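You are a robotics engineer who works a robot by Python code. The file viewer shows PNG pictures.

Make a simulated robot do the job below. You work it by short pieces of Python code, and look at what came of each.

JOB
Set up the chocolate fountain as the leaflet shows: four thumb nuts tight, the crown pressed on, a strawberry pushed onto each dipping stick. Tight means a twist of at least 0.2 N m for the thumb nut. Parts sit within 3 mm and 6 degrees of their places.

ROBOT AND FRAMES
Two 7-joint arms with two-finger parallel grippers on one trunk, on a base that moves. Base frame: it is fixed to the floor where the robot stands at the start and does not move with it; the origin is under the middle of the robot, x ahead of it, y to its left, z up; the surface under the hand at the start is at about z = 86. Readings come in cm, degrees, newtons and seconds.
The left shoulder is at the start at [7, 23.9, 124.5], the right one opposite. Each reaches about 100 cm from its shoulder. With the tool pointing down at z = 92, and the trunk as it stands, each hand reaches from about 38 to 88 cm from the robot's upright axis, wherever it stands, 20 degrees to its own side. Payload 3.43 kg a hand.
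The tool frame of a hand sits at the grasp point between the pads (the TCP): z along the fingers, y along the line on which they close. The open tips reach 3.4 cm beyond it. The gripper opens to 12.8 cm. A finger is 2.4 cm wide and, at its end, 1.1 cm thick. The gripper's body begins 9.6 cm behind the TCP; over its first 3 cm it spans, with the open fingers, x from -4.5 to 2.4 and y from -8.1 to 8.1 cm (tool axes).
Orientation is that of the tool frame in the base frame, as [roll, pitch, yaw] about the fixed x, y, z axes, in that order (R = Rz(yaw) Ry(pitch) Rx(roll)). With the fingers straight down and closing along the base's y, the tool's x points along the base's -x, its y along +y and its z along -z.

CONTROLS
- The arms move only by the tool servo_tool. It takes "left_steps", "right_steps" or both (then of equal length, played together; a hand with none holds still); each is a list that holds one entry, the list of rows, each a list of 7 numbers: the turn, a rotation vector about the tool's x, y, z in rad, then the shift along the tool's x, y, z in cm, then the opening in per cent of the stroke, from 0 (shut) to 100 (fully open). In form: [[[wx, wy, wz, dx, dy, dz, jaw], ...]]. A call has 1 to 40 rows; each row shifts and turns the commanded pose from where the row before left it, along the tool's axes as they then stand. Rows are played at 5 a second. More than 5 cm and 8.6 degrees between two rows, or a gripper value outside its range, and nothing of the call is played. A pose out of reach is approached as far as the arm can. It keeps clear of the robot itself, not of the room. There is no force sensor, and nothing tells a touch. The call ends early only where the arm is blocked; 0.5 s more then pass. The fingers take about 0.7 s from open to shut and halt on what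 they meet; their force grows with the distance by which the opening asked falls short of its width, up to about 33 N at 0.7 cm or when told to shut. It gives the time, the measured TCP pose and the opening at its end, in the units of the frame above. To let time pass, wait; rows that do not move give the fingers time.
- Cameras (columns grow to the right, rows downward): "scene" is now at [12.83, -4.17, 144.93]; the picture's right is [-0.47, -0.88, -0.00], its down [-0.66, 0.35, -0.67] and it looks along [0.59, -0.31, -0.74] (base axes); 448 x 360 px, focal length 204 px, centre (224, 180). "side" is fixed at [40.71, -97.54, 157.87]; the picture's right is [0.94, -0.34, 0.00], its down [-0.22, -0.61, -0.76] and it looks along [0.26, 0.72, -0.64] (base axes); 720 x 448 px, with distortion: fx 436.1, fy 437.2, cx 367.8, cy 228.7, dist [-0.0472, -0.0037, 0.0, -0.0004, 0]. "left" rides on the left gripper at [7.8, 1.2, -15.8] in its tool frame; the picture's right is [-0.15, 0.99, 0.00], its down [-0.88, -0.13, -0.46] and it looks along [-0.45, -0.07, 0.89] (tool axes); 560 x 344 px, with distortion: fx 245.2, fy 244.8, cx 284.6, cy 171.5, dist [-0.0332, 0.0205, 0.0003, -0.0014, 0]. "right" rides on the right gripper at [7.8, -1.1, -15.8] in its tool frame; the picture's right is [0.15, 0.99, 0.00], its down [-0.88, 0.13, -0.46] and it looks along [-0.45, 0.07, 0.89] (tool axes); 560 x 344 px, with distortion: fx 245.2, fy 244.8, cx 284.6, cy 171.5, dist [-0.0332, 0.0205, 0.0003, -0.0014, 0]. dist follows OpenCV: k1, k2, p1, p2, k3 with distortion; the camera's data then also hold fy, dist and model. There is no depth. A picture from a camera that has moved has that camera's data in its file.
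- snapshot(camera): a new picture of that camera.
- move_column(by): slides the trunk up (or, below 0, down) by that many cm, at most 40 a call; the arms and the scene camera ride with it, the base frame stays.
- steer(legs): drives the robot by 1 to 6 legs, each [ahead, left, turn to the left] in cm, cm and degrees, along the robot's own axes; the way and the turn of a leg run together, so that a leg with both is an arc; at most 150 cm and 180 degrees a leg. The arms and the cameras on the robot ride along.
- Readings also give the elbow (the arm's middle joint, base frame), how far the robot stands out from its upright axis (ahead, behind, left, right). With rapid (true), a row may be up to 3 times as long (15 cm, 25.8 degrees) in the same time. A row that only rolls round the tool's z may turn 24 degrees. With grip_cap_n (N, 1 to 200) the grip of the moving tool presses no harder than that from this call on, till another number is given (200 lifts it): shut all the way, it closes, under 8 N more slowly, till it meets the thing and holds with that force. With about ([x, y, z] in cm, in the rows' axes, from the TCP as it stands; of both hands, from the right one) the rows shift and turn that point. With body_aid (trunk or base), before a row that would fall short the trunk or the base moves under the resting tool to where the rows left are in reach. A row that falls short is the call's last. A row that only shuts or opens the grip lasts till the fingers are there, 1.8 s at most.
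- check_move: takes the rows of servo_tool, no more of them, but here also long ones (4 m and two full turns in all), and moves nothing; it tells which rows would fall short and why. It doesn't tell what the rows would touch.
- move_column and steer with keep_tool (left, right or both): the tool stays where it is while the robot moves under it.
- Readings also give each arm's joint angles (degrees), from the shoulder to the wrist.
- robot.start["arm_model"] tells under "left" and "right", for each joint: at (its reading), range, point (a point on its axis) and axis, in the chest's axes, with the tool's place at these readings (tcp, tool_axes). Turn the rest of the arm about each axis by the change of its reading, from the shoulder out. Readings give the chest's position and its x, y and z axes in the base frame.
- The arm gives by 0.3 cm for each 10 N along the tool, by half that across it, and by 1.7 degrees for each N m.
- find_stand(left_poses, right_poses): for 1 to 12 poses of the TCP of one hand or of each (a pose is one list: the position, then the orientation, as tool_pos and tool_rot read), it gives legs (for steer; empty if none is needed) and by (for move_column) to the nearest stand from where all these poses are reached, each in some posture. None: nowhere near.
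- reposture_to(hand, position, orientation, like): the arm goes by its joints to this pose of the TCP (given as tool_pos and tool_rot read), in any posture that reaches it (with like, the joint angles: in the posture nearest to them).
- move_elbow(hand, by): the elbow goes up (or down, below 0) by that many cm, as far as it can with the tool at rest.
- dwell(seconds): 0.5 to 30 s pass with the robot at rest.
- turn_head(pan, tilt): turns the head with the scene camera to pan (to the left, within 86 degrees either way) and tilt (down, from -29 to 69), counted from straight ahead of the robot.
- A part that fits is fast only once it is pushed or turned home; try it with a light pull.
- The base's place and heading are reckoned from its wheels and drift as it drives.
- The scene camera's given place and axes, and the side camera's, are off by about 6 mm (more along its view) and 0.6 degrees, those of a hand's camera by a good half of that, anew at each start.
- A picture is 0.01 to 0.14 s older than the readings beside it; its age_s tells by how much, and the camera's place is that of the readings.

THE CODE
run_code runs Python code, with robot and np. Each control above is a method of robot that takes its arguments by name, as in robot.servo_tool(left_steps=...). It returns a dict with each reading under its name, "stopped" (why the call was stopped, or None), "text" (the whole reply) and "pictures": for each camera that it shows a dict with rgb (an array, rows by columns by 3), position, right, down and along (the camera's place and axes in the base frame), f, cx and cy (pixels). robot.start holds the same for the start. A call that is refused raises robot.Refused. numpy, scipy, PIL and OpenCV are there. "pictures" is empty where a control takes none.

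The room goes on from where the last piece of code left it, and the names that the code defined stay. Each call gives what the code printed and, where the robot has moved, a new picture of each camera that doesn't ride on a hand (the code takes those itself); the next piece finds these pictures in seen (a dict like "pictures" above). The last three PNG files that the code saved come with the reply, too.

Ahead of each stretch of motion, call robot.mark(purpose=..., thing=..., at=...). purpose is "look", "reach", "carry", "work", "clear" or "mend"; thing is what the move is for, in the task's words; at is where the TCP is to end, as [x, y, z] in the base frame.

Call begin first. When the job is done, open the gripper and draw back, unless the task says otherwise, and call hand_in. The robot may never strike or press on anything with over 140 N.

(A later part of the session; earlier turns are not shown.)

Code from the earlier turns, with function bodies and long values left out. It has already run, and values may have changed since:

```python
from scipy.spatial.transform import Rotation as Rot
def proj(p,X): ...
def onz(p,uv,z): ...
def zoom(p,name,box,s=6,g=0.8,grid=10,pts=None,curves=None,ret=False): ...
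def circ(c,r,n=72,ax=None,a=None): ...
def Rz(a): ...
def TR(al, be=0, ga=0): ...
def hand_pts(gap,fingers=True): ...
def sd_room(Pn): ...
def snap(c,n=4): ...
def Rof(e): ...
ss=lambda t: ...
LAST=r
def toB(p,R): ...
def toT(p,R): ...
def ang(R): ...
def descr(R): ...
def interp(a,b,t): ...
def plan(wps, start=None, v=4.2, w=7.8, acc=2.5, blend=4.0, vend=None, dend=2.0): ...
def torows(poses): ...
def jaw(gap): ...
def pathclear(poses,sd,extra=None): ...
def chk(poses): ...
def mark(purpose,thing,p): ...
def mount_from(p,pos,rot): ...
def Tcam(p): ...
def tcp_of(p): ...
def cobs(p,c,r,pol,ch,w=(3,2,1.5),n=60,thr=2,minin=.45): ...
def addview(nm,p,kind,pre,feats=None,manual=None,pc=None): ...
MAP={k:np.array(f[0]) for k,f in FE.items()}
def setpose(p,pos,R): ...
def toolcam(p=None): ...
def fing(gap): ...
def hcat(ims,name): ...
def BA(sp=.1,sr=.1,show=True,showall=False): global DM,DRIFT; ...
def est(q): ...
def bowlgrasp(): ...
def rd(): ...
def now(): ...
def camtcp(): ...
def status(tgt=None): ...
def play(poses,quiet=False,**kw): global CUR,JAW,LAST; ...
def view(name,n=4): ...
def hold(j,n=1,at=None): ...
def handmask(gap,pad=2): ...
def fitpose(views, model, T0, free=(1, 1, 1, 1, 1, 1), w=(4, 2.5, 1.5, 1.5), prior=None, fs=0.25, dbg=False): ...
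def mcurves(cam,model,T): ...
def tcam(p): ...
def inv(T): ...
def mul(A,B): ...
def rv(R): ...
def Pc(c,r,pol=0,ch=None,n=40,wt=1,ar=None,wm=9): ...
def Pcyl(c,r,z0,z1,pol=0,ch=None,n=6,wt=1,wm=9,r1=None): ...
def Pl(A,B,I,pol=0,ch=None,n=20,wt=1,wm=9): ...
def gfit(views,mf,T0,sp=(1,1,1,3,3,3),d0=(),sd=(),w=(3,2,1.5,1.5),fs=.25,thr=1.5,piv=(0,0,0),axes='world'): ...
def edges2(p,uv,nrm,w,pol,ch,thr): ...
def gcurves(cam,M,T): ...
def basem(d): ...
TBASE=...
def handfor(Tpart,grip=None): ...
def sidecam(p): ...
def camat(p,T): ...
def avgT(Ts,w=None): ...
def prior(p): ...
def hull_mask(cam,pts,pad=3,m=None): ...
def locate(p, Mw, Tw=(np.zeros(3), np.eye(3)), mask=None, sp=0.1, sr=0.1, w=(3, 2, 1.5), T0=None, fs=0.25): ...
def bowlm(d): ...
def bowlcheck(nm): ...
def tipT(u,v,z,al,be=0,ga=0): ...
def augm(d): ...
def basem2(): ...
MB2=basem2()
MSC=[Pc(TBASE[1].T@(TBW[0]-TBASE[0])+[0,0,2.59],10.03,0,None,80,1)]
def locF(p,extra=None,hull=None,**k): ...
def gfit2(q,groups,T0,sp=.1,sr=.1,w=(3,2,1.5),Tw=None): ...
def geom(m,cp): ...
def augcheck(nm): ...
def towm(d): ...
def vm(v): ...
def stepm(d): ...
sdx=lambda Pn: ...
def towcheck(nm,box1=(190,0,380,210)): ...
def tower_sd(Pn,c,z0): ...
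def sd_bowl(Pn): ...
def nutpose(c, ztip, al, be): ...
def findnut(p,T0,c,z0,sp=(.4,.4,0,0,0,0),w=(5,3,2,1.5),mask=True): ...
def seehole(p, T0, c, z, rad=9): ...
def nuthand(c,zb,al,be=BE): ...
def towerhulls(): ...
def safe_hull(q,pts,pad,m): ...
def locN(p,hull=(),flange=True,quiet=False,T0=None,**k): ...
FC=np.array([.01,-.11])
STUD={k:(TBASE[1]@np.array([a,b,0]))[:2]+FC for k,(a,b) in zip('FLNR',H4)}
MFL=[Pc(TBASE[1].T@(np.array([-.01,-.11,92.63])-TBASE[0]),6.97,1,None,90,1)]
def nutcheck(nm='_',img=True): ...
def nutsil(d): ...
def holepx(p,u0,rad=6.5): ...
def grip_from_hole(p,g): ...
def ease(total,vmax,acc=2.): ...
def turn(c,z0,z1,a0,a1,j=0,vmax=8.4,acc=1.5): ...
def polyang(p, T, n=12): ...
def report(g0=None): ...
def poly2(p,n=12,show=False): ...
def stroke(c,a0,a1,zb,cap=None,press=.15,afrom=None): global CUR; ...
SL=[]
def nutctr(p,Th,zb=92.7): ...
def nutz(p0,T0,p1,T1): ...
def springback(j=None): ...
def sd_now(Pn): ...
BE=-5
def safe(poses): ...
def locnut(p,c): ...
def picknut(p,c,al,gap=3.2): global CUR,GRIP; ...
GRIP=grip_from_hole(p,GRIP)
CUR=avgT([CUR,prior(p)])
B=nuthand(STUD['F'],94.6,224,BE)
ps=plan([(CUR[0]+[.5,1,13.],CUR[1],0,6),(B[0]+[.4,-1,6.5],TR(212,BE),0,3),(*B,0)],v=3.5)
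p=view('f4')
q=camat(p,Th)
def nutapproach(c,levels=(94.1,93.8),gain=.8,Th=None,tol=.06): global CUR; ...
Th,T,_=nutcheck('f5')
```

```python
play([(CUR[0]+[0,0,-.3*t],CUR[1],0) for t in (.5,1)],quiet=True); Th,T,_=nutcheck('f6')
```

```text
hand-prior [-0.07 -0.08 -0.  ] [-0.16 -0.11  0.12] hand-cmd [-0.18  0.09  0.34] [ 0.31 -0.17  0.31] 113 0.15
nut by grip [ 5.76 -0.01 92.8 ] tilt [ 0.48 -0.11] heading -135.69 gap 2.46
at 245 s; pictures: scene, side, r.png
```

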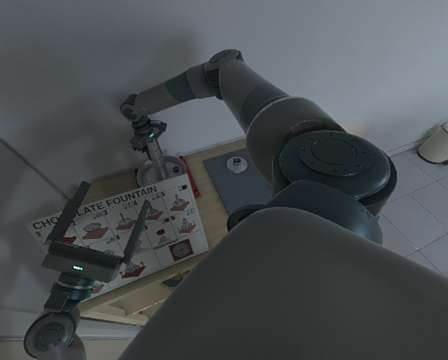

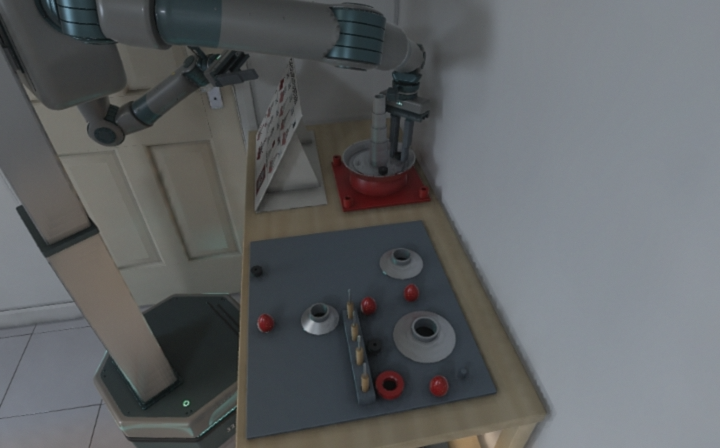

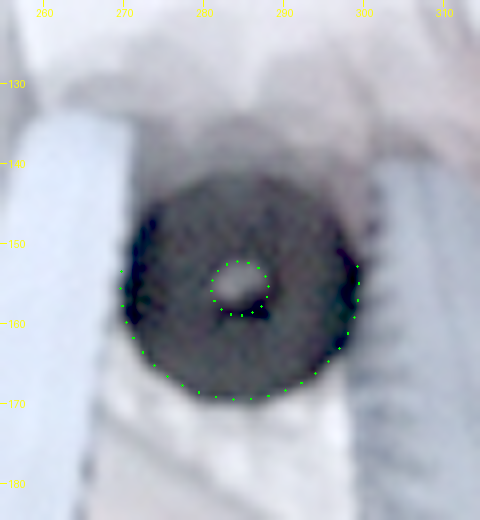

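```python
def nuthand(c,zb,al,be=None):
    R=TR(al,BE if be is None else be); return np.r_[c,zb]-R@GRIP[0],R
cF=np.array([5.79,-.04]); H=hand_pts(3.1)
for a in (226,224,180,134,132):
    p_,R_=nuthand(cF,92.7,a); Pn=H@R_.T+p_; print(a,[round(float(f(Pn).min()),2) for f in (lambda x:tower_sd(x,FC,92.03),sd_room,sd_bowl)])
def stroke(c,a0,a1,zb,press=.15,fast=True):
    global CUR
    jo=jaw(3.1); afrom=descr(CUR[1])[0]; afrom=a1+((afrom-a1+180)%360-180); st=(*nuthand(c,zb,afrom),jo); back=turn(c,zb,zb,afrom,a0,jo,vmax=13 if fast else 8.4,acc=2)
    play([st,st]+back+[(*back[-1][:2],0)],quiet=True,rapid=fast)
    g0=LAST['right_finger_gap']; p0=view('s0',2); Th0=locN(p0,quiet=True); e0=Th0[0]-CUR[0]
    ps=turn(c,zb,zb,a0,a1,vmax=11 if fast else 8.4,acc=2); ps=[(p-[0,0,press*min(1,(i+1)/3)],R,j) for i,(p,R,j) in enumerate(ps)]
    play(ps,quiet=True,rapid=fast); rl=rv(rd()[1]@CUR[1].T)[2]
    p=view('s1',2); Th=locN(p,quiet=True); lag=rv(Th[1]@CUR[1].T)[2]; e1=Th[0]-CUR[0]; dz=Th[0][2]-Th0[0][2]; SL.append((p0,Th0,p,Th))
    u0,u1=nutctr(p0,Th0)[1],nutctr(p,Th)[1]
    print(f"t={LAST['time']} stop={LAST['stopped']} gap {g0}->{p['gap']} err {e0}->{e1} dz {dz:.3f} lag {lag:.2f} (read {rl:.2f}) px {u0.round(1)} shift {(u1-u0).round(1)} z {nutz(*SL[-1])} j7 {LAST['right_joint angles'][6]}")
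    CUR=(CUR[0]+np.r_[.35*(e0+e1)[:2],.4*e0[2]],CUR[1]); stroke.Th=Th
    done=lag>.7 or dz<-.085 or np.linalg.norm(u1-u0)>1.2 or bool(LAST['stopped']) or 'out of reach' in LAST['text']
    return done,[zoom(x,'',(262,128,308,178),7,ret=True,g=.5,grid=0) for x in (p0,p)]
CUR=(CUR[0]+[-.13,.06,0],CUR[1]); SL=[]
play(safe(turn(cF,92.58,92.6,224,134))); nutcheck(img=False)
allim=[]
for k in range(2):
    done,ims=stroke(cF,225,133,92.78); allim+=ims
    if done: break
hcat(allim[-4:],'r.png')
```

```text
226 [0.79, 1.7, 0.38]
224 [0.86, 1.77, 0.4]
180 [0.93, 2.47, 0.58]
134 [0.71, 1.73, 0.39]
132 [0.61, 1.67, 0.37]
t=248.5 stop=None read tips [ 5.82  0.04 93.48] ori [134.5  -5.4  -0.3] gap 2.46 q [78.8, 51.3, -104.0, 76.0, -86.2, 64.5, -75.7] elbow [-11. -27. 134.] chest z 140.52
   read-cmd [0.11 0.   0.23] rot [0.49 0.07 0.47] | cam-cmd [-0.01 -0.13  0.3 ] rot [ 0.36 -0.07  0.47]
hand-prior [-0.06  0.02 -0.12] [0.04 0.03 0.06] hand-cmd [-0.01 -0.05  0.15] [0.47 0.03 0.53] 107 0.23
nut by grip [ 5.78 -0.05 92.75] tilt [0.59 0.28] heading 134.56 gap 2.46
t=253.9 stop=None gap 2.45->2.47 err [ 0.01  0.07 -0.09]->[ 0.03 -0.07  0.03] dz -0.025 lag 0.42 (read 0.37) px [284.5 156.7] shift [ 0.  -0.1] z [ 5.75 -0.05 93.16] j7 -74.5
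t=259.5 stop=None gap 2.47->2.47 err [ 0.05  0.08 -0.05]->[ 0.05 -0.11  0.06] dz -0.042 lag 0.33 (read 0.37) px [284.7 155.8] shift [-0. -0.] z [ 5.75 -0.06 93.13] j7 -74.1
at 260 s; pictures: scene, side, r.png
```

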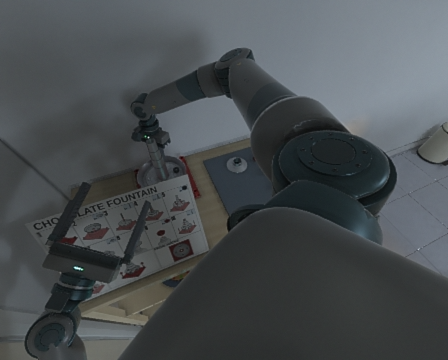

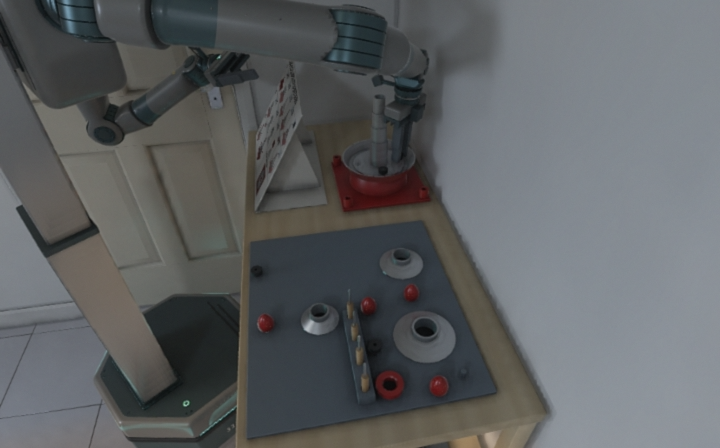

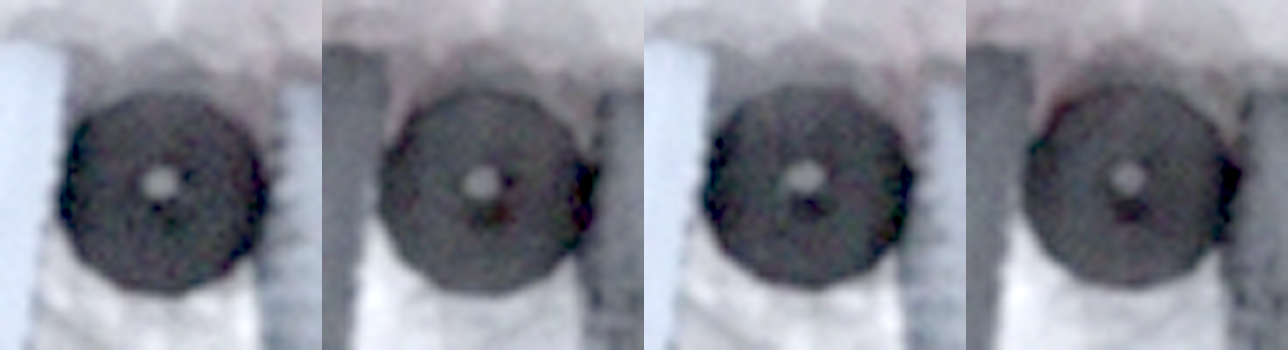

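```python
CUR=(CUR[0],Rot.from_rotvec(np.radians([.35,0,.25])).as_matrix()@CUR[1])
allim=[]
for k in range(8):
    done,ims=stroke(cF,227,132,92.75-.015*k); allim+=ims
    if done: break
hcat(allim[-4:],'r.png')
```

```text
t=265.3 stop=None gap 2.46->2.44 err [-0.12 -0.07 -0.02]->[-0.09  0.06  0.08] dz -0.049 lag 0.18 (read 0.09) px [284.3 158.4] shift [-0.1 -0.1] z [ 5.75 -0.05 93.1 ] j7 -72.9
t=271.0 stop=None gap 2.46->2.46 err [-0.08 -0.03  0.03]->[-0.07  0.04  0.17] dz -0.010 lag 0.42 (read 0.40) px [284.3 157.6] shift [-0.1 -0. ] z [ 5.75 -0.06 93.09] j7 -73.0
t=277.2 stop=None gap 2.46->2.46 err [-0.05  0.01  0.08]->[-0.03  0.01  0.19] dz -0.037 lag 0.42 (read 0.41) px [284.3 156.9] shift [0. 0.] z [ 5.75 -0.05 93.06] j7 -73.5
t=282.8 stop=None gap 2.47->2.47 err [-0.05 -0.02 -0.05]->[-0.04  0.    0.09] dz -0.014 lag 0.59 (read 0.49) px [284.3 157.3] shift [ 0.1 -0.1] z [ 5.76 -0.06 92.98] j7 -73.4
t=288.8 stop=None gap 2.43->2.43 err [-0.03 -0.    0.02]->[-0.04 -0.    0.15] dz -0.021 lag 0.63 (read 0.59) px [284.4 156.8] shift [-0.1 -0.1] z [ 5.76 -0.05 92.97] j7 -73.4
t=294.5 stop=None gap 2.44->2.43 err [-0.09 -0.07 -0.06]->[-0.05  0.03  0.09] dz -0.007 lag 0.77 (read 0.71) px [284.2 157.9] shift [ 0.1 -0.4] z [ 5.77 -0.06 92.92] j7 -73.7
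at 294 s; pictures: scene, side, r.png
```

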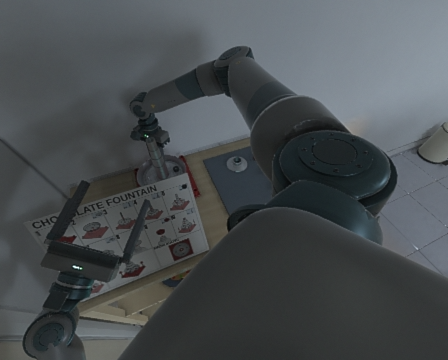

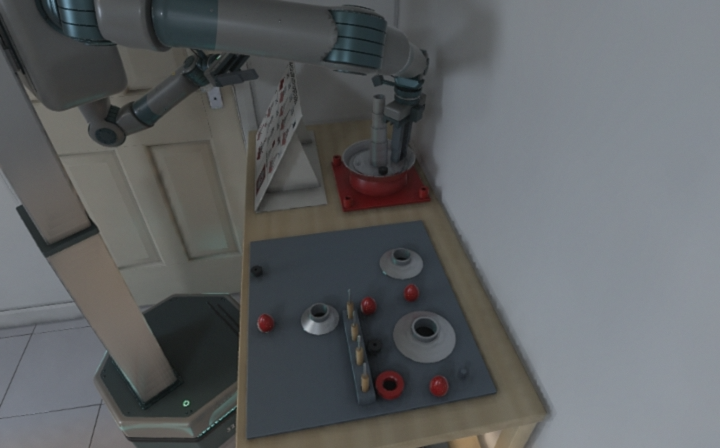

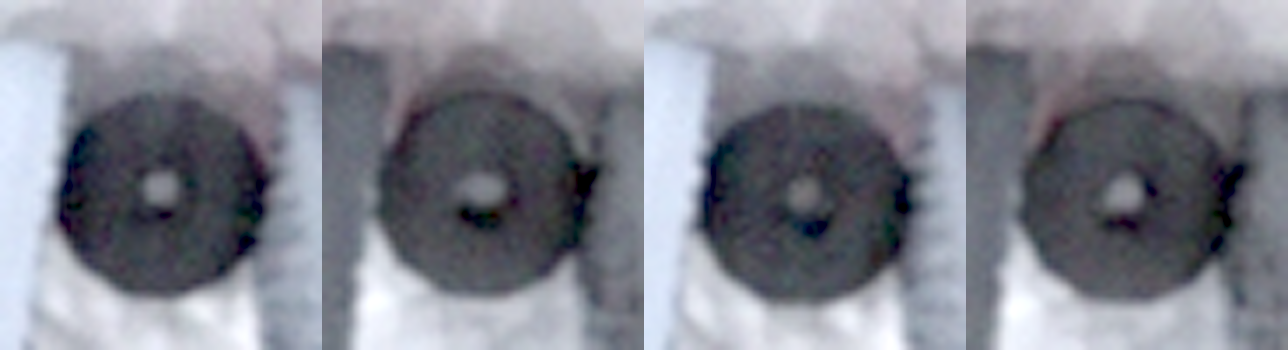

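```python
for p0,T0_,p1,T1_ in SL: print(rv(T0_[1]@p0['cmd'][1].T),rv(T1_[1]@p1['cmd'][1].T))
```

```text
[-0.12 -0.06  0.36] [0.44 0.02 0.42]
[ 0.21 -0.06  0.37] [ 0.31 -0.23  0.33]
[-0.3  -0.04 -0.16] [0.29 0.1  0.18]
[-0.2   0.07  0.02] [ 0.01 -0.03  0.42]
[-0.15  0.13  0.25] [0.12 0.17 0.42]
[-0.07  0.23  0.02] [ 0.22 -0.04  0.59]
[0.06 0.16 0.31] [ 0.05 -0.09  0.63]
[0.01 0.05 0.42] [0.12 0.19 0.77]
at 294 s; pictures: none, as the robot has not moved
```

```python
def stroke(c,a0,a1,zb,press=.15,fast=True):
    global CUR
    jo=jaw(3.1); afrom=descr(CUR[1])[0]; afrom=a1+((afrom-a1+180)%360-180); st=(*nuthand(c,zb,afrom),jo); back=turn(c,zb,zb,afrom,a0,jo,vmax=13 if fast else 8.4,acc=2)
    play([st,st]+back+[(*back[-1][:2],0)],quiet=True,rapid=fast); short='out of reach' in LAST['text']
    if short or LAST['stopped']: print(LAST['text']); raise RuntimeError('short')
    g0=LAST['right_finger_gap']; p0=view('s0',2); Th0=locN(p0,quiet=True); e0=Th0[0]-CUR[0]; r0=rv(Th0[1]@CUR[1].T)
    ps=turn(c,zb,zb,a0,a1,vmax=11 if fast else 8.4,acc=2); ps=[(p-[0,0,press*min(1,(i+1)/3)],R,j) for i,(p,R,j) in enumerate(ps)]
    play(ps,quiet=True,rapid=fast)
    p=view('s1',2); Th=locN(p,quiet=True); r1=rv(Th[1]@CUR[1].T); lag=r1[2]-r0[2]; e1=Th[0]-CUR[0]; dz=Th[0][2]-Th0[0][2]; SL.append((p0,Th0,p,Th))
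    u0,u1=nutctr(p0,Th0)[1],nutctr(p,Th)[1]
    print(f"t={LAST['time']} gap {g0}->{p['gap']} err {e0}->{e1} dz {dz:.3f} yaw {r0[2]:.2f}->{r1[2]:.2f} px {u0.round(1)} shift {(u1-u0).round(1)} z {nutz(*SL[-1])} j7 {LAST['right_joint angles'][6]}")
    done=lag>.85 or dz<-.085 or np.linalg.norm(u1-u0)>1.2 or bool(LAST['stopped']) or 'out of reach' in LAST['text']
    if not done: CUR=(CUR[0]+np.r_[.35*(e0+e1)[:2],.4*e0[2]],Rot.from_rotvec(np.radians(.25*(r0+r1))).as_matrix()@CUR[1])
    stroke.Th=Th
    return done,[zoom(x,'',(262,128,308,178),7,ret=True,g=.5,grid=0) for x in (p0,p)]
CUR=(CUR[0],Rz(.5)@CUR[1]); allim=[]
for k in range(10):
    done,ims=stroke(cF,227,132,92.66-.008*k); allim+=ims
    if done: break
hcat(allim[-4:],'r.png')
```

```text
t=300.3 gap 2.47->2.47 err [-0.09 -0.04  0.06]->[-0.08  0.04  0.19] dz -0.020 yaw -0.15->-0.11 px [284.2 157.5] shift [ 0.  -0.1] z [ 5.75 -0.05 92.96] j7 -73.0
t=306.4 gap 2.47->2.47 err [-0.04 -0.   -0.03]->[-0.02 -0.03  0.08] dz -0.032 yaw -0.16->-0.01 px [284.4 156.9] shift [-0.1 -0.1] z [ 5.75 -0.06 92.93] j7 -73.2
t=312.0 gap 2.45->2.45 err [-0.07 -0.01  0.12]->[-0.05  0.02  0.24] dz -0.029 yaw 0.07->0.01 px [284.2 156.9] shift [-0.  -0.1] z [ 5.75 -0.05 92.96] j7 -73.4
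t=317.6 gap 2.47->2.45 err [-0.09 -0.02  0.01]->[-0.05  0.02  0.12] dz -0.039 yaw -0.03->0.07 px [284.2 157.5] shift [ 0.1 -0.1] z [ 5.74 -0.05 92.96] j7 -73.4
t=323.3 gap 2.49->2.44 err [-0.14 -0.08  0.06]->[-0.11  0.07  0.17] dz -0.040 yaw -0.14->0.08 px [284.1 158.2] shift [ 0.1 -0.1] z [ 5.74 -0.05 92.95] j7 -73.1
t=329.3 gap 2.44->2.44 err [-0.03 -0.01  0.06]->[-0.   -0.04  0.18] dz -0.031 yaw 0.12->0.16 px [284.5 156.2] shift [-0.1 -0.1] z [ 5.75 -0.07 92.87] j7 -73.5
t=335.3 gap 2.44->2.44 err [0.03 0.04 0.01]->[ 0.03 -0.09  0.14] dz -0.019 yaw 0.02->0.14 px [284.6 155.6] shift [-0.1 -0.1] z [ 5.76 -0.07 92.85] j7 -73.4
t=341.2 gap 2.44->2.44 err [-0.03 -0.    0.07]->[-0.02 -0.07  0.19] dz -0.030 yaw 0.11->0.09 px [284.3 156. ] shift [ 0.1 -0.1] z [ 5.76 -0.08 92.83] j7 -73.4
t=347.2 gap 2.44->2.44 err [-0.1  -0.1  -0.05]->[-0.08  0.05  0.08] dz -0.019 yaw -0.27->0.23 px [284.3 158. ] shift [-0. -0.] z [ 5.77 -0.08 92.81] j7 -73.2
t=353.0 gap 2.44->2.44 err [-0.    0.07  0.04]->[0.01 0.01 0.18] dz -0.008 yaw -0.25->0.14 px [284.4 156. ] shift [-0.  -0.1] z [ 5.76 -0.01 92.81] j7 -73.8
at 353 s; pictures: scene, side, r.png
```

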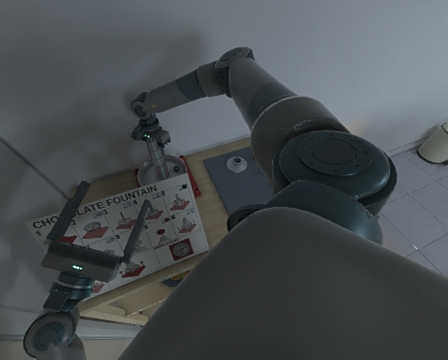

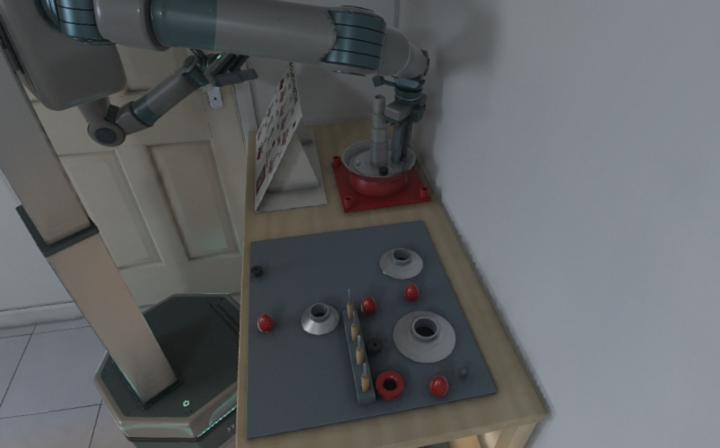

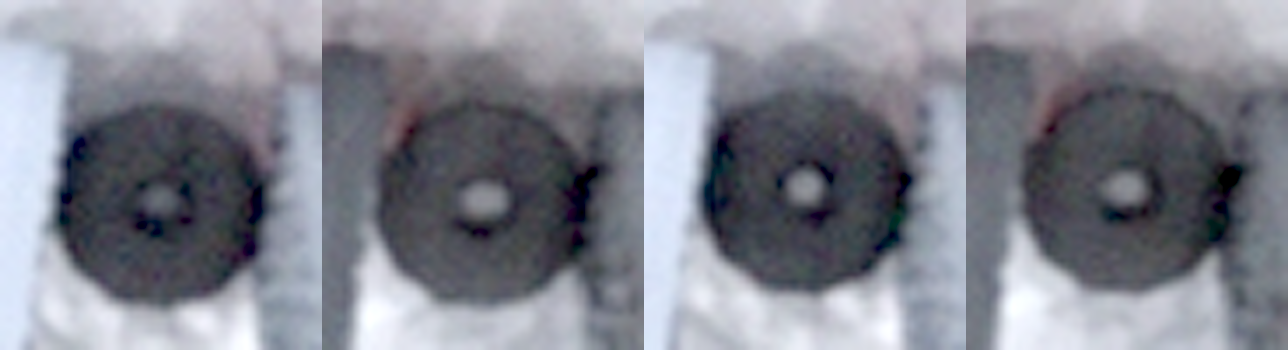

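```python
allim=[]
for k in range(4):
    done,ims=stroke(cF,227,132,92.58); allim+=ims
    if done: break
hcat(allim[-4:],'r.png')
```

```text
t=363.8 gap 3.33->0.0 err [-1.05 -1.26  0.23]->[ 0.2  -0.7   0.56] dz 0.179 yaw -8.05->-0.05 px [286.1 154.7] shift [-1.8 -0. ] z [ 5.44 -1.04 91.94] j7 -73.6
at 364 s; pictures: scene, side, r.png
```

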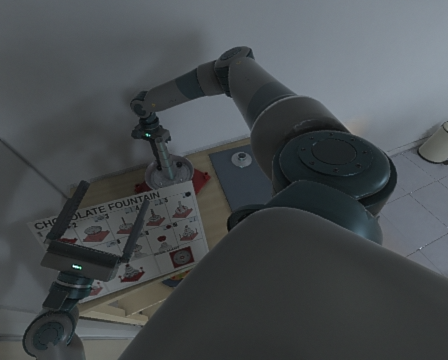

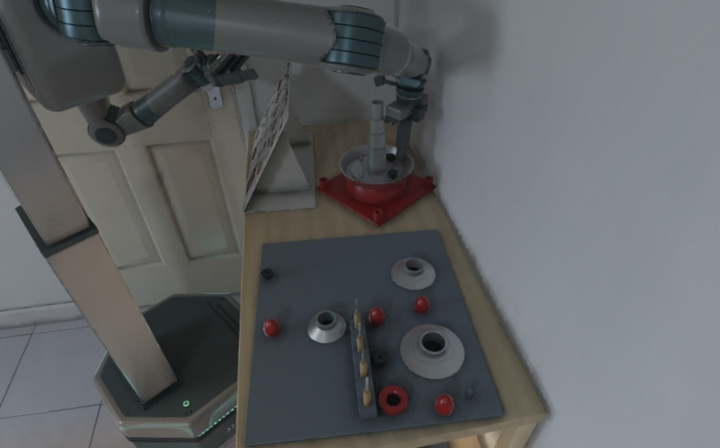

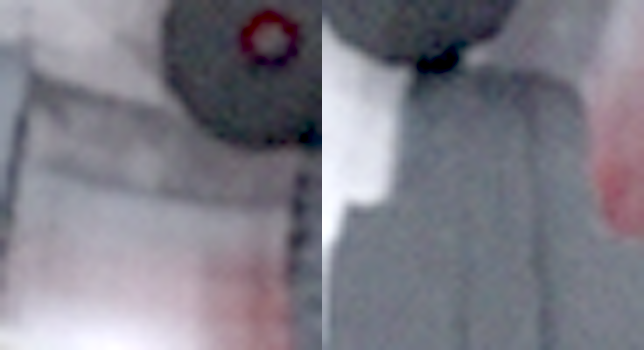

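```python
print(LAST['text'])
p0,T0_,p1,T1_=SL[-1]
print('s0 prior',prior(p0)[0],descr(prior(p0)[1]),'cmd',p0['cmd'][0],descr(p0['cmd'][1]))
print('s1 prior',prior(p1)[0],descr(prior(p1)[1]),'cmd',p1['cmd'][0],descr(p1['cmd'][1]))
zoom(p0,'a.png',(0,0,560,260),2.5,grid=20); zoom(p1,'b.png',(0,0,560,260),2.5,grid=20)
sn=snap('side',6); zoom(sn,'s.png',(225,40,545,448),3.3,grid=20)
```

```text
time: 363.8
left_tool_pos: [52.98, 15.17, 119.54]
left_tool_rot: [-45.2, -66.4, -179.5]
left_finger_gap: 12.82
left_joint angles: [5.3, 7.6, -35.8, 122.4, -99.8, 32.7, -73.2]
left_elbow: [7.78, 39.51, 97.86]
right_tool_pos: [84.79, -2.75, 96.95]
right_tool_rot: [-179.2, -4.5, 122.6]
right_finger_gap: 0.0
right_joint angles: [79.6, 51.5, -104.7, 75.7, -86.1, 65.8, -73.6]
right_elbow: [63.85, -26.0, 134.16]
right joints allow a turn about the tool's z of: [240.0, -90.0]
trunk travel left (down, up): [-88.5, 5.5]
robot x, y, heading: [7.81, 8.41, 25.7]
stands out: [71.5, 29.9, 35.5, 63.2]
chest position: [8.13, 8.54, 140.29]
chest axes: [[0.9008, 0.4343, -0.0014], [-0.4343, 0.9008, 0.001], [0.0017, -0.0003, 1.0]]
head pan, tilt: [-57.9, 51.9]
s0 prior [ 4.77 -1.09 96.9 ] [-141.21   -7.28    1.58] cmd [ 5.95  0.1  96.61] [-133.   -5.    0.]
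s1 prior [ 6.19 -1.01 97.  ] [131.91  -4.41   0.81] cmd [ 5.92 -0.21 96.46] [132.  -5.   0.]
a.png px = -0.3 + x/2.5, -0.3 + y/2.5
b.png px = -0.3 + x/2.5, -0.3 + y/2.5
s.png px = 224.652 + x/3.3, 39.6515 + y/3.3
at 364 s; pictures: a.png, b.png, s.png
```

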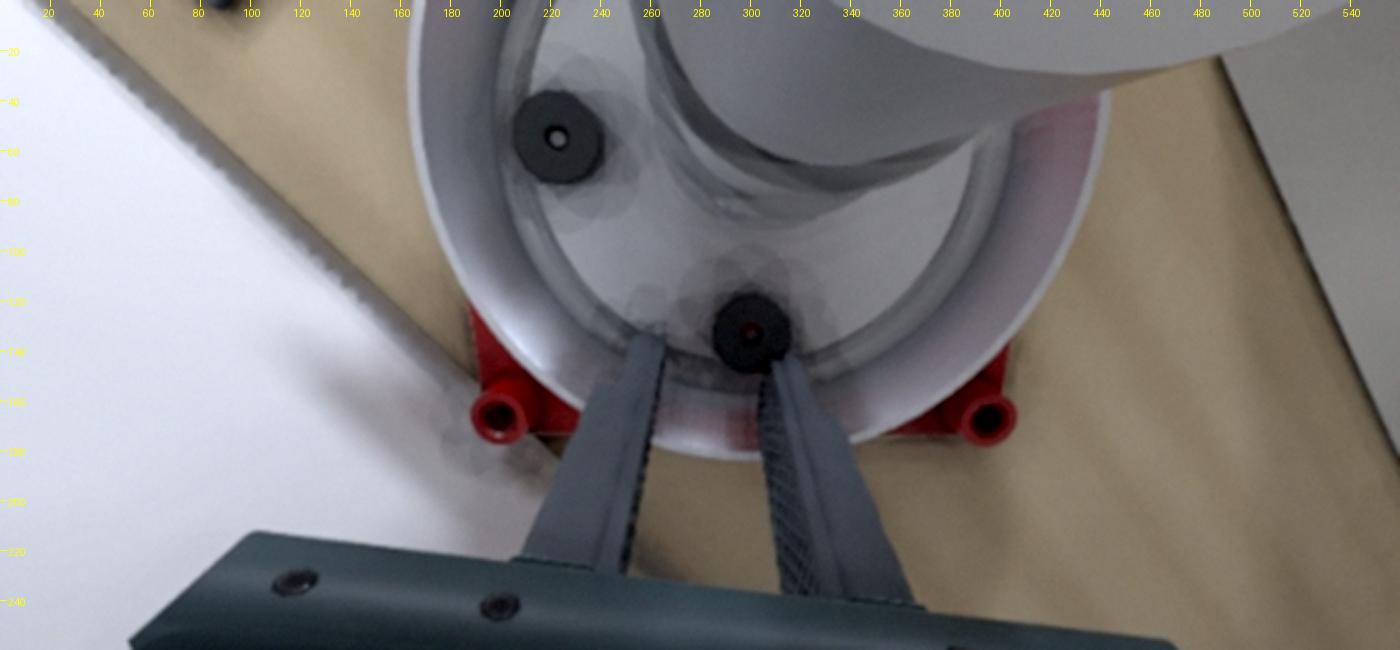

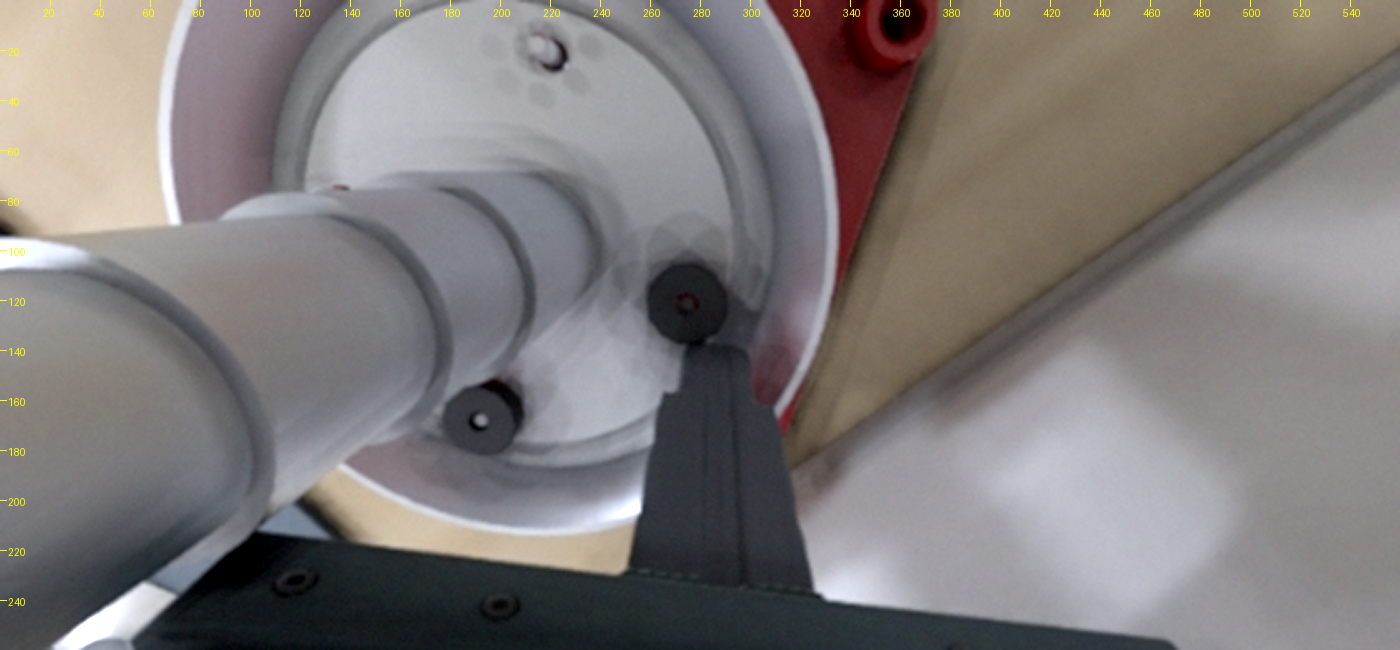

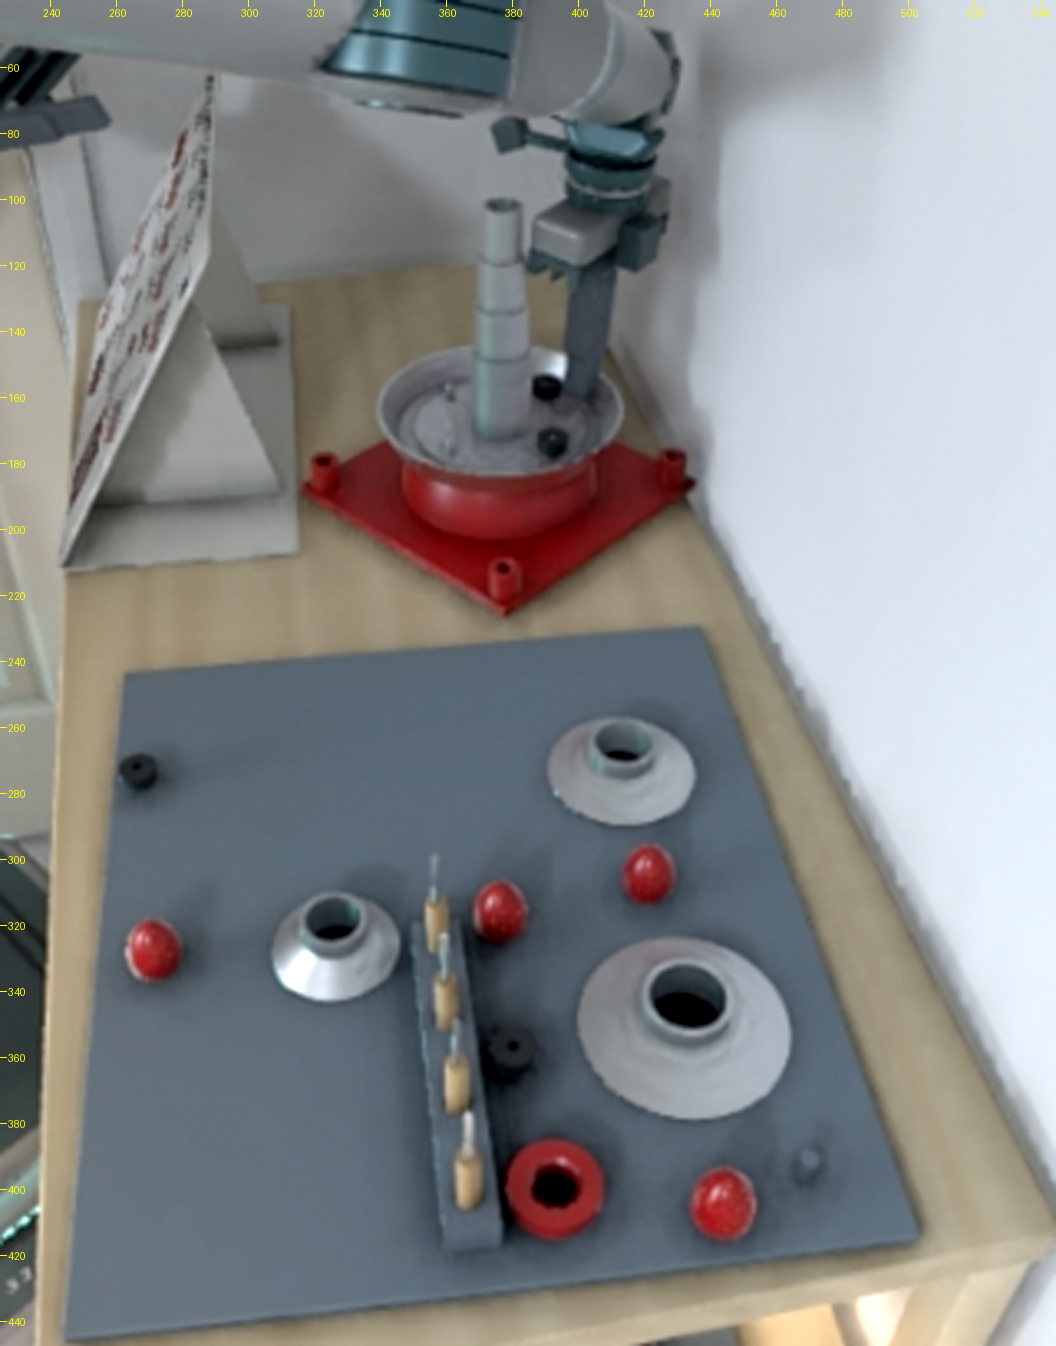

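```python
sq=sidecam(sn); f33=lambda x,y:(224.652+x/3.3,39.6515+y/3.3)
K=onz(sq,[f33(324,459),f33(505,566),f33(675,455)],89.23); print(K)
c=(K[0]+K[2])/2; yaw=np.degrees(np.arctan2(*(K[2]-K[0])[1::-1]))+45; print(c,yaw)
TB0=TBASE; Tg=(np.r_[c[:2],0],Rz(yaw))
p1=view('g1',6); T1=prior(p1)
def ftn(T): return np.concatenate([circ([0,0,94.3],10,40),circ([0,0,91.7],8.6,40),circ([0,0,86.7],8.6,40)])@T[1].T+T[0]
Tn,_,i=gfit([(sq,hull_mask(sq,ftn(Tg),2))],lambda d:MB2,Tg,sp=(.5,.5,0,0,0,3)); print('base by side',Tn[0],rv(Tn[1]),i)
MR_=[Pc((0,0,94.25),10.03,0,None,80,1),Pc((0,0,92.63),6.97,1,None,80,1)]
q=camat(p1,T1); T2,_,i=gfit([(q,handmask(0,3))],lambda d:MR_+MB2,Tn,sp=(.5,.5,.3,1,1,2),w=(8,5,3,2,1.5),piv=(0,0,92)); print('by hand cam',T2[0]+T2[1]@[0,0,92],rv(T2[1]),i)
print('mat',onz(sq,[f33(125,673),f33(702,626),f33(922,1238),f33(66,1340)],86.5),[MAP[k] for k in ('mNL','mFL','mFR','mNR')])
print('leaflet',onz(sq,[f33(62,570),f33(298,553),f33(291,305)],86.3))
zoom(sq,'s.png',(300,90,450,235),8,curves=gcurves(sq,MB2+MR_,Tn)); zoom(q,'r.png',(40,0,400,240),4,curves=gcurves(q,MB2+MR_,T2))
H=hand_pts(0)@T1[1].T+T1[0]; print('tower clearance',tower_sd(H,(T2[0]+T2[1]@[0,0,100])[:2],92.03).min(),T1[0]+3.4*T1[1][:,2])
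```

```text
[[-15.53  -0.57  89.23]
 [ -3.61 -17.55  89.23]
 [ 13.37  -5.69  89.23]]
[-1.08 -3.13 89.23] 34.9452713949645
base by side [-1.22 -3.3   0.  ] [ 0.   0.  35.3] {'n': 110, 'inl': 56, 'med': 0.39, 'sd': [0.039, 0.036, 0.0, 0.0, 0.0, 0.159]}
by hand cam [-1.18 -3.06 92.1 ] [ 0.39  0.87 35.73] {'n': 98, 'inl': 76, 'med': 0.14, 'sd': [0.007, 0.005, 0.011, 0.139, 0.117, 0.119]}
mat [[-32.49 -21.04  86.5 ]
 [ 10.16 -24.11  86.5 ]
 [  6.82 -71.71  86.5 ]
 [-35.75 -68.7   86.5 ]] [array([-35.67, -19.66,  86.28]), array([  7.15, -19.61,  86.19]), array([  6.98, -67.49,  86.65]), array([-35.6 , -67.4 ,  86.57])]
leaflet [[-37.41  -7.6   86.3 ]
 [-18.76  -9.08  86.3 ]
 [-15.59  32.17  86.3 ]]
s.png px = 299.562 + x/8, 89.5625 + y/8
r.png px = 39.625 + x/4, -0.375 + y/4
tower clearance -0.13708290956960623 [ 5.98 -0.85 93.61]
at 364 s; pictures: s.png, r.png
```

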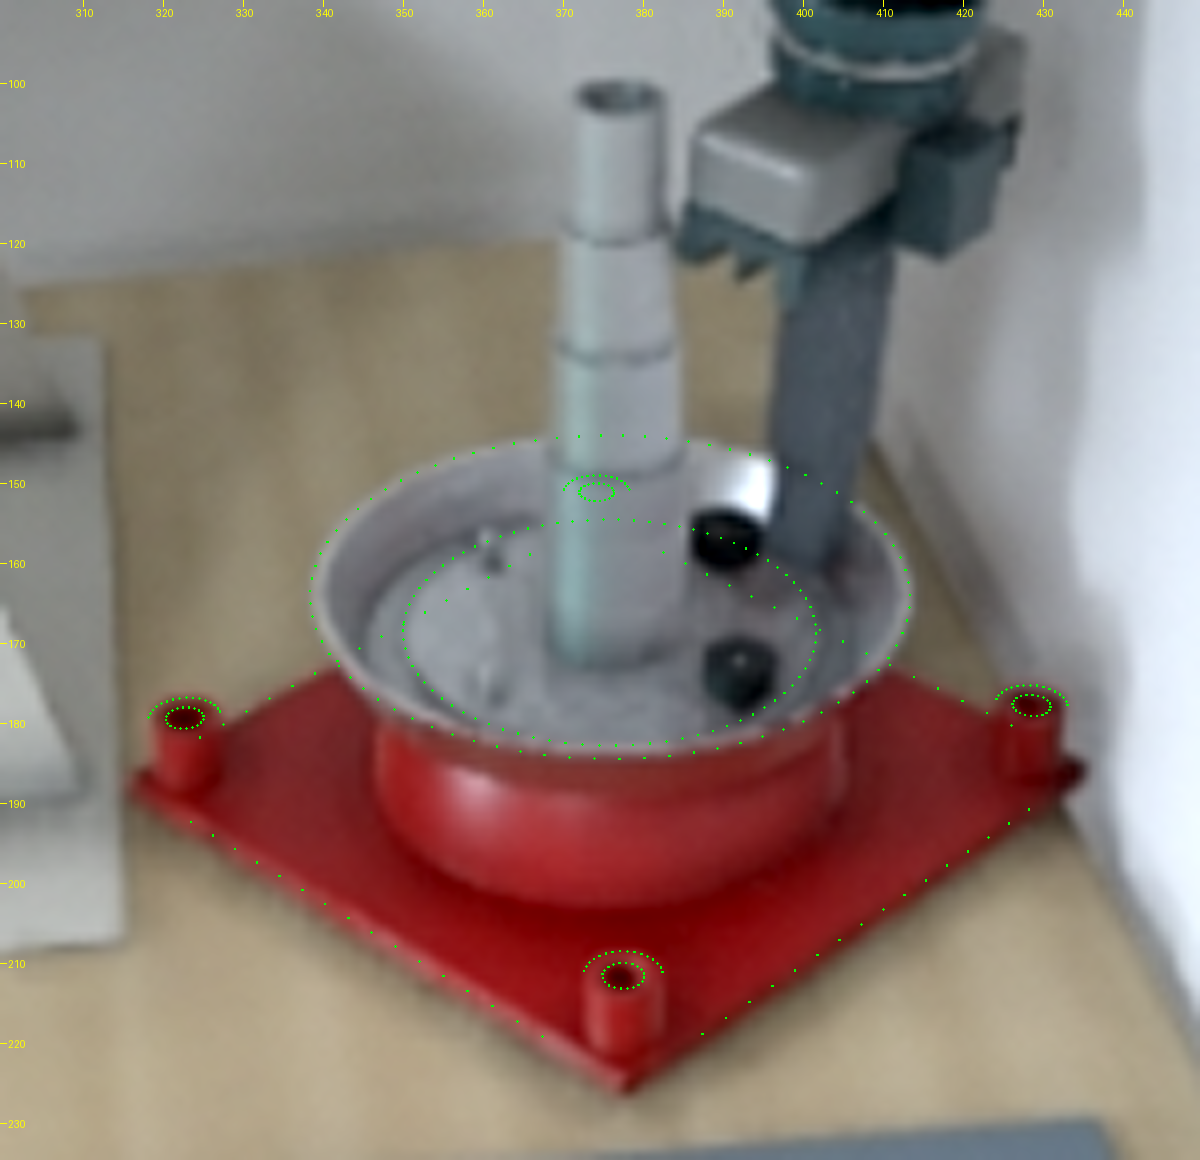

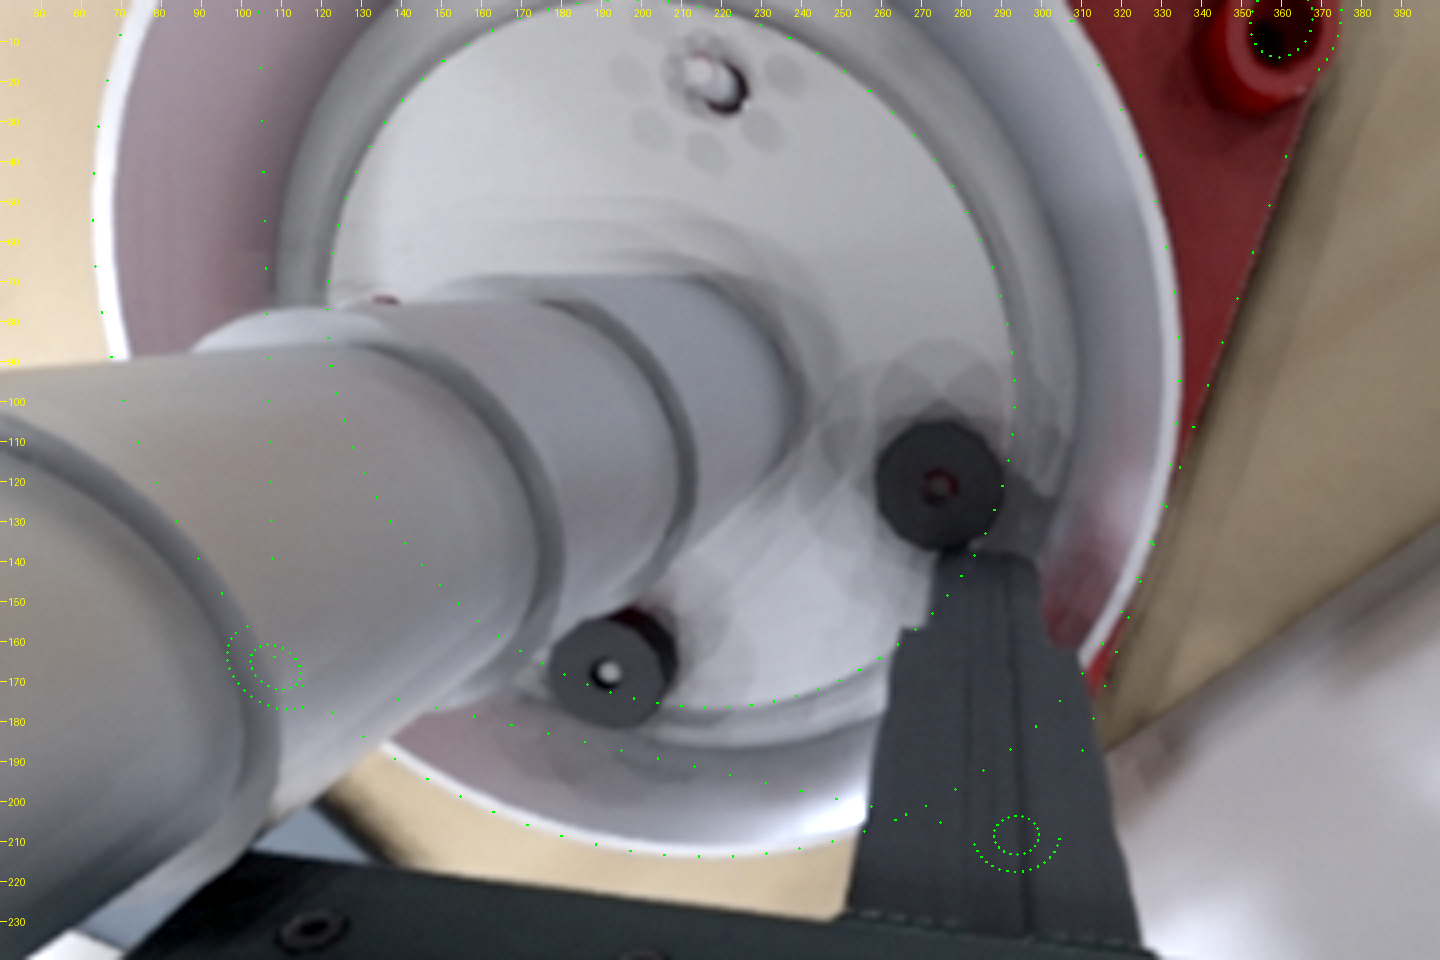

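```python
A=(T1[0]+[.1,.05,.35],T1[1]); B=(T1[0]+[.5,.25,3.],T1[1])
mark('mend','fountain base',B[0])
play([(*interp((*CUR,0),(*A,0),.6)[:2],0),(*A,0)]+plan([(*B,0)],start=(*A,0),v=.8))
p=view('g2'); T1=prior(p); q=camat(p,T1); sq=sidecam(snap('side'))
T2,_,i=gfit([(q,handmask(0,3)),(sq,hull_mask(sq,hand_pts(0)@T1[1].T+T1[0],2))],lambda d:MR_+MB2,(np.array([-1.2,-3.15,0]),Rz(35.5)),sp=(.5,.5,.05,.1,.1,2),w=(5,3,2,1.5),piv=(0,0,92)); print('base',T2[0]+T2[1]@[0,0,92],rv(T2[1]),i)
zoom(q,'r.png',(40,0,400,240),4,curves=gcurves(q,MB2+MR_,T2))
```

```text
t=365.9 stop=None read tips [ 6.88 -1.52 96.65] ori [131.2  -3.8   1.3] gap 0.0 q [82.3, 52.6, -104.1, 76.7, -85.9, 69.1, -73.0] elbow [-11. -28. 136.] chest z 140.31
   read-cmd [ 0.4  -0.87  0.04] rot [-0.78 -0.04 -0.67] | cam-cmd [ 0.38 -0.94  0.04] rot [-0.82 -0.17 -0.64]
base [-1.19 -3.3  92.11] [-0.    0.08 35.18] {'n': 347, 'inl': 174, 'med': 0.4, 'sd': [0.005, 0.005, 0.009, 0.066, 0.067, 0.081]}
r.png px = 39.625 + x/4, -0.375 + y/4
at 366 s; pictures: scene, side, r.png
```

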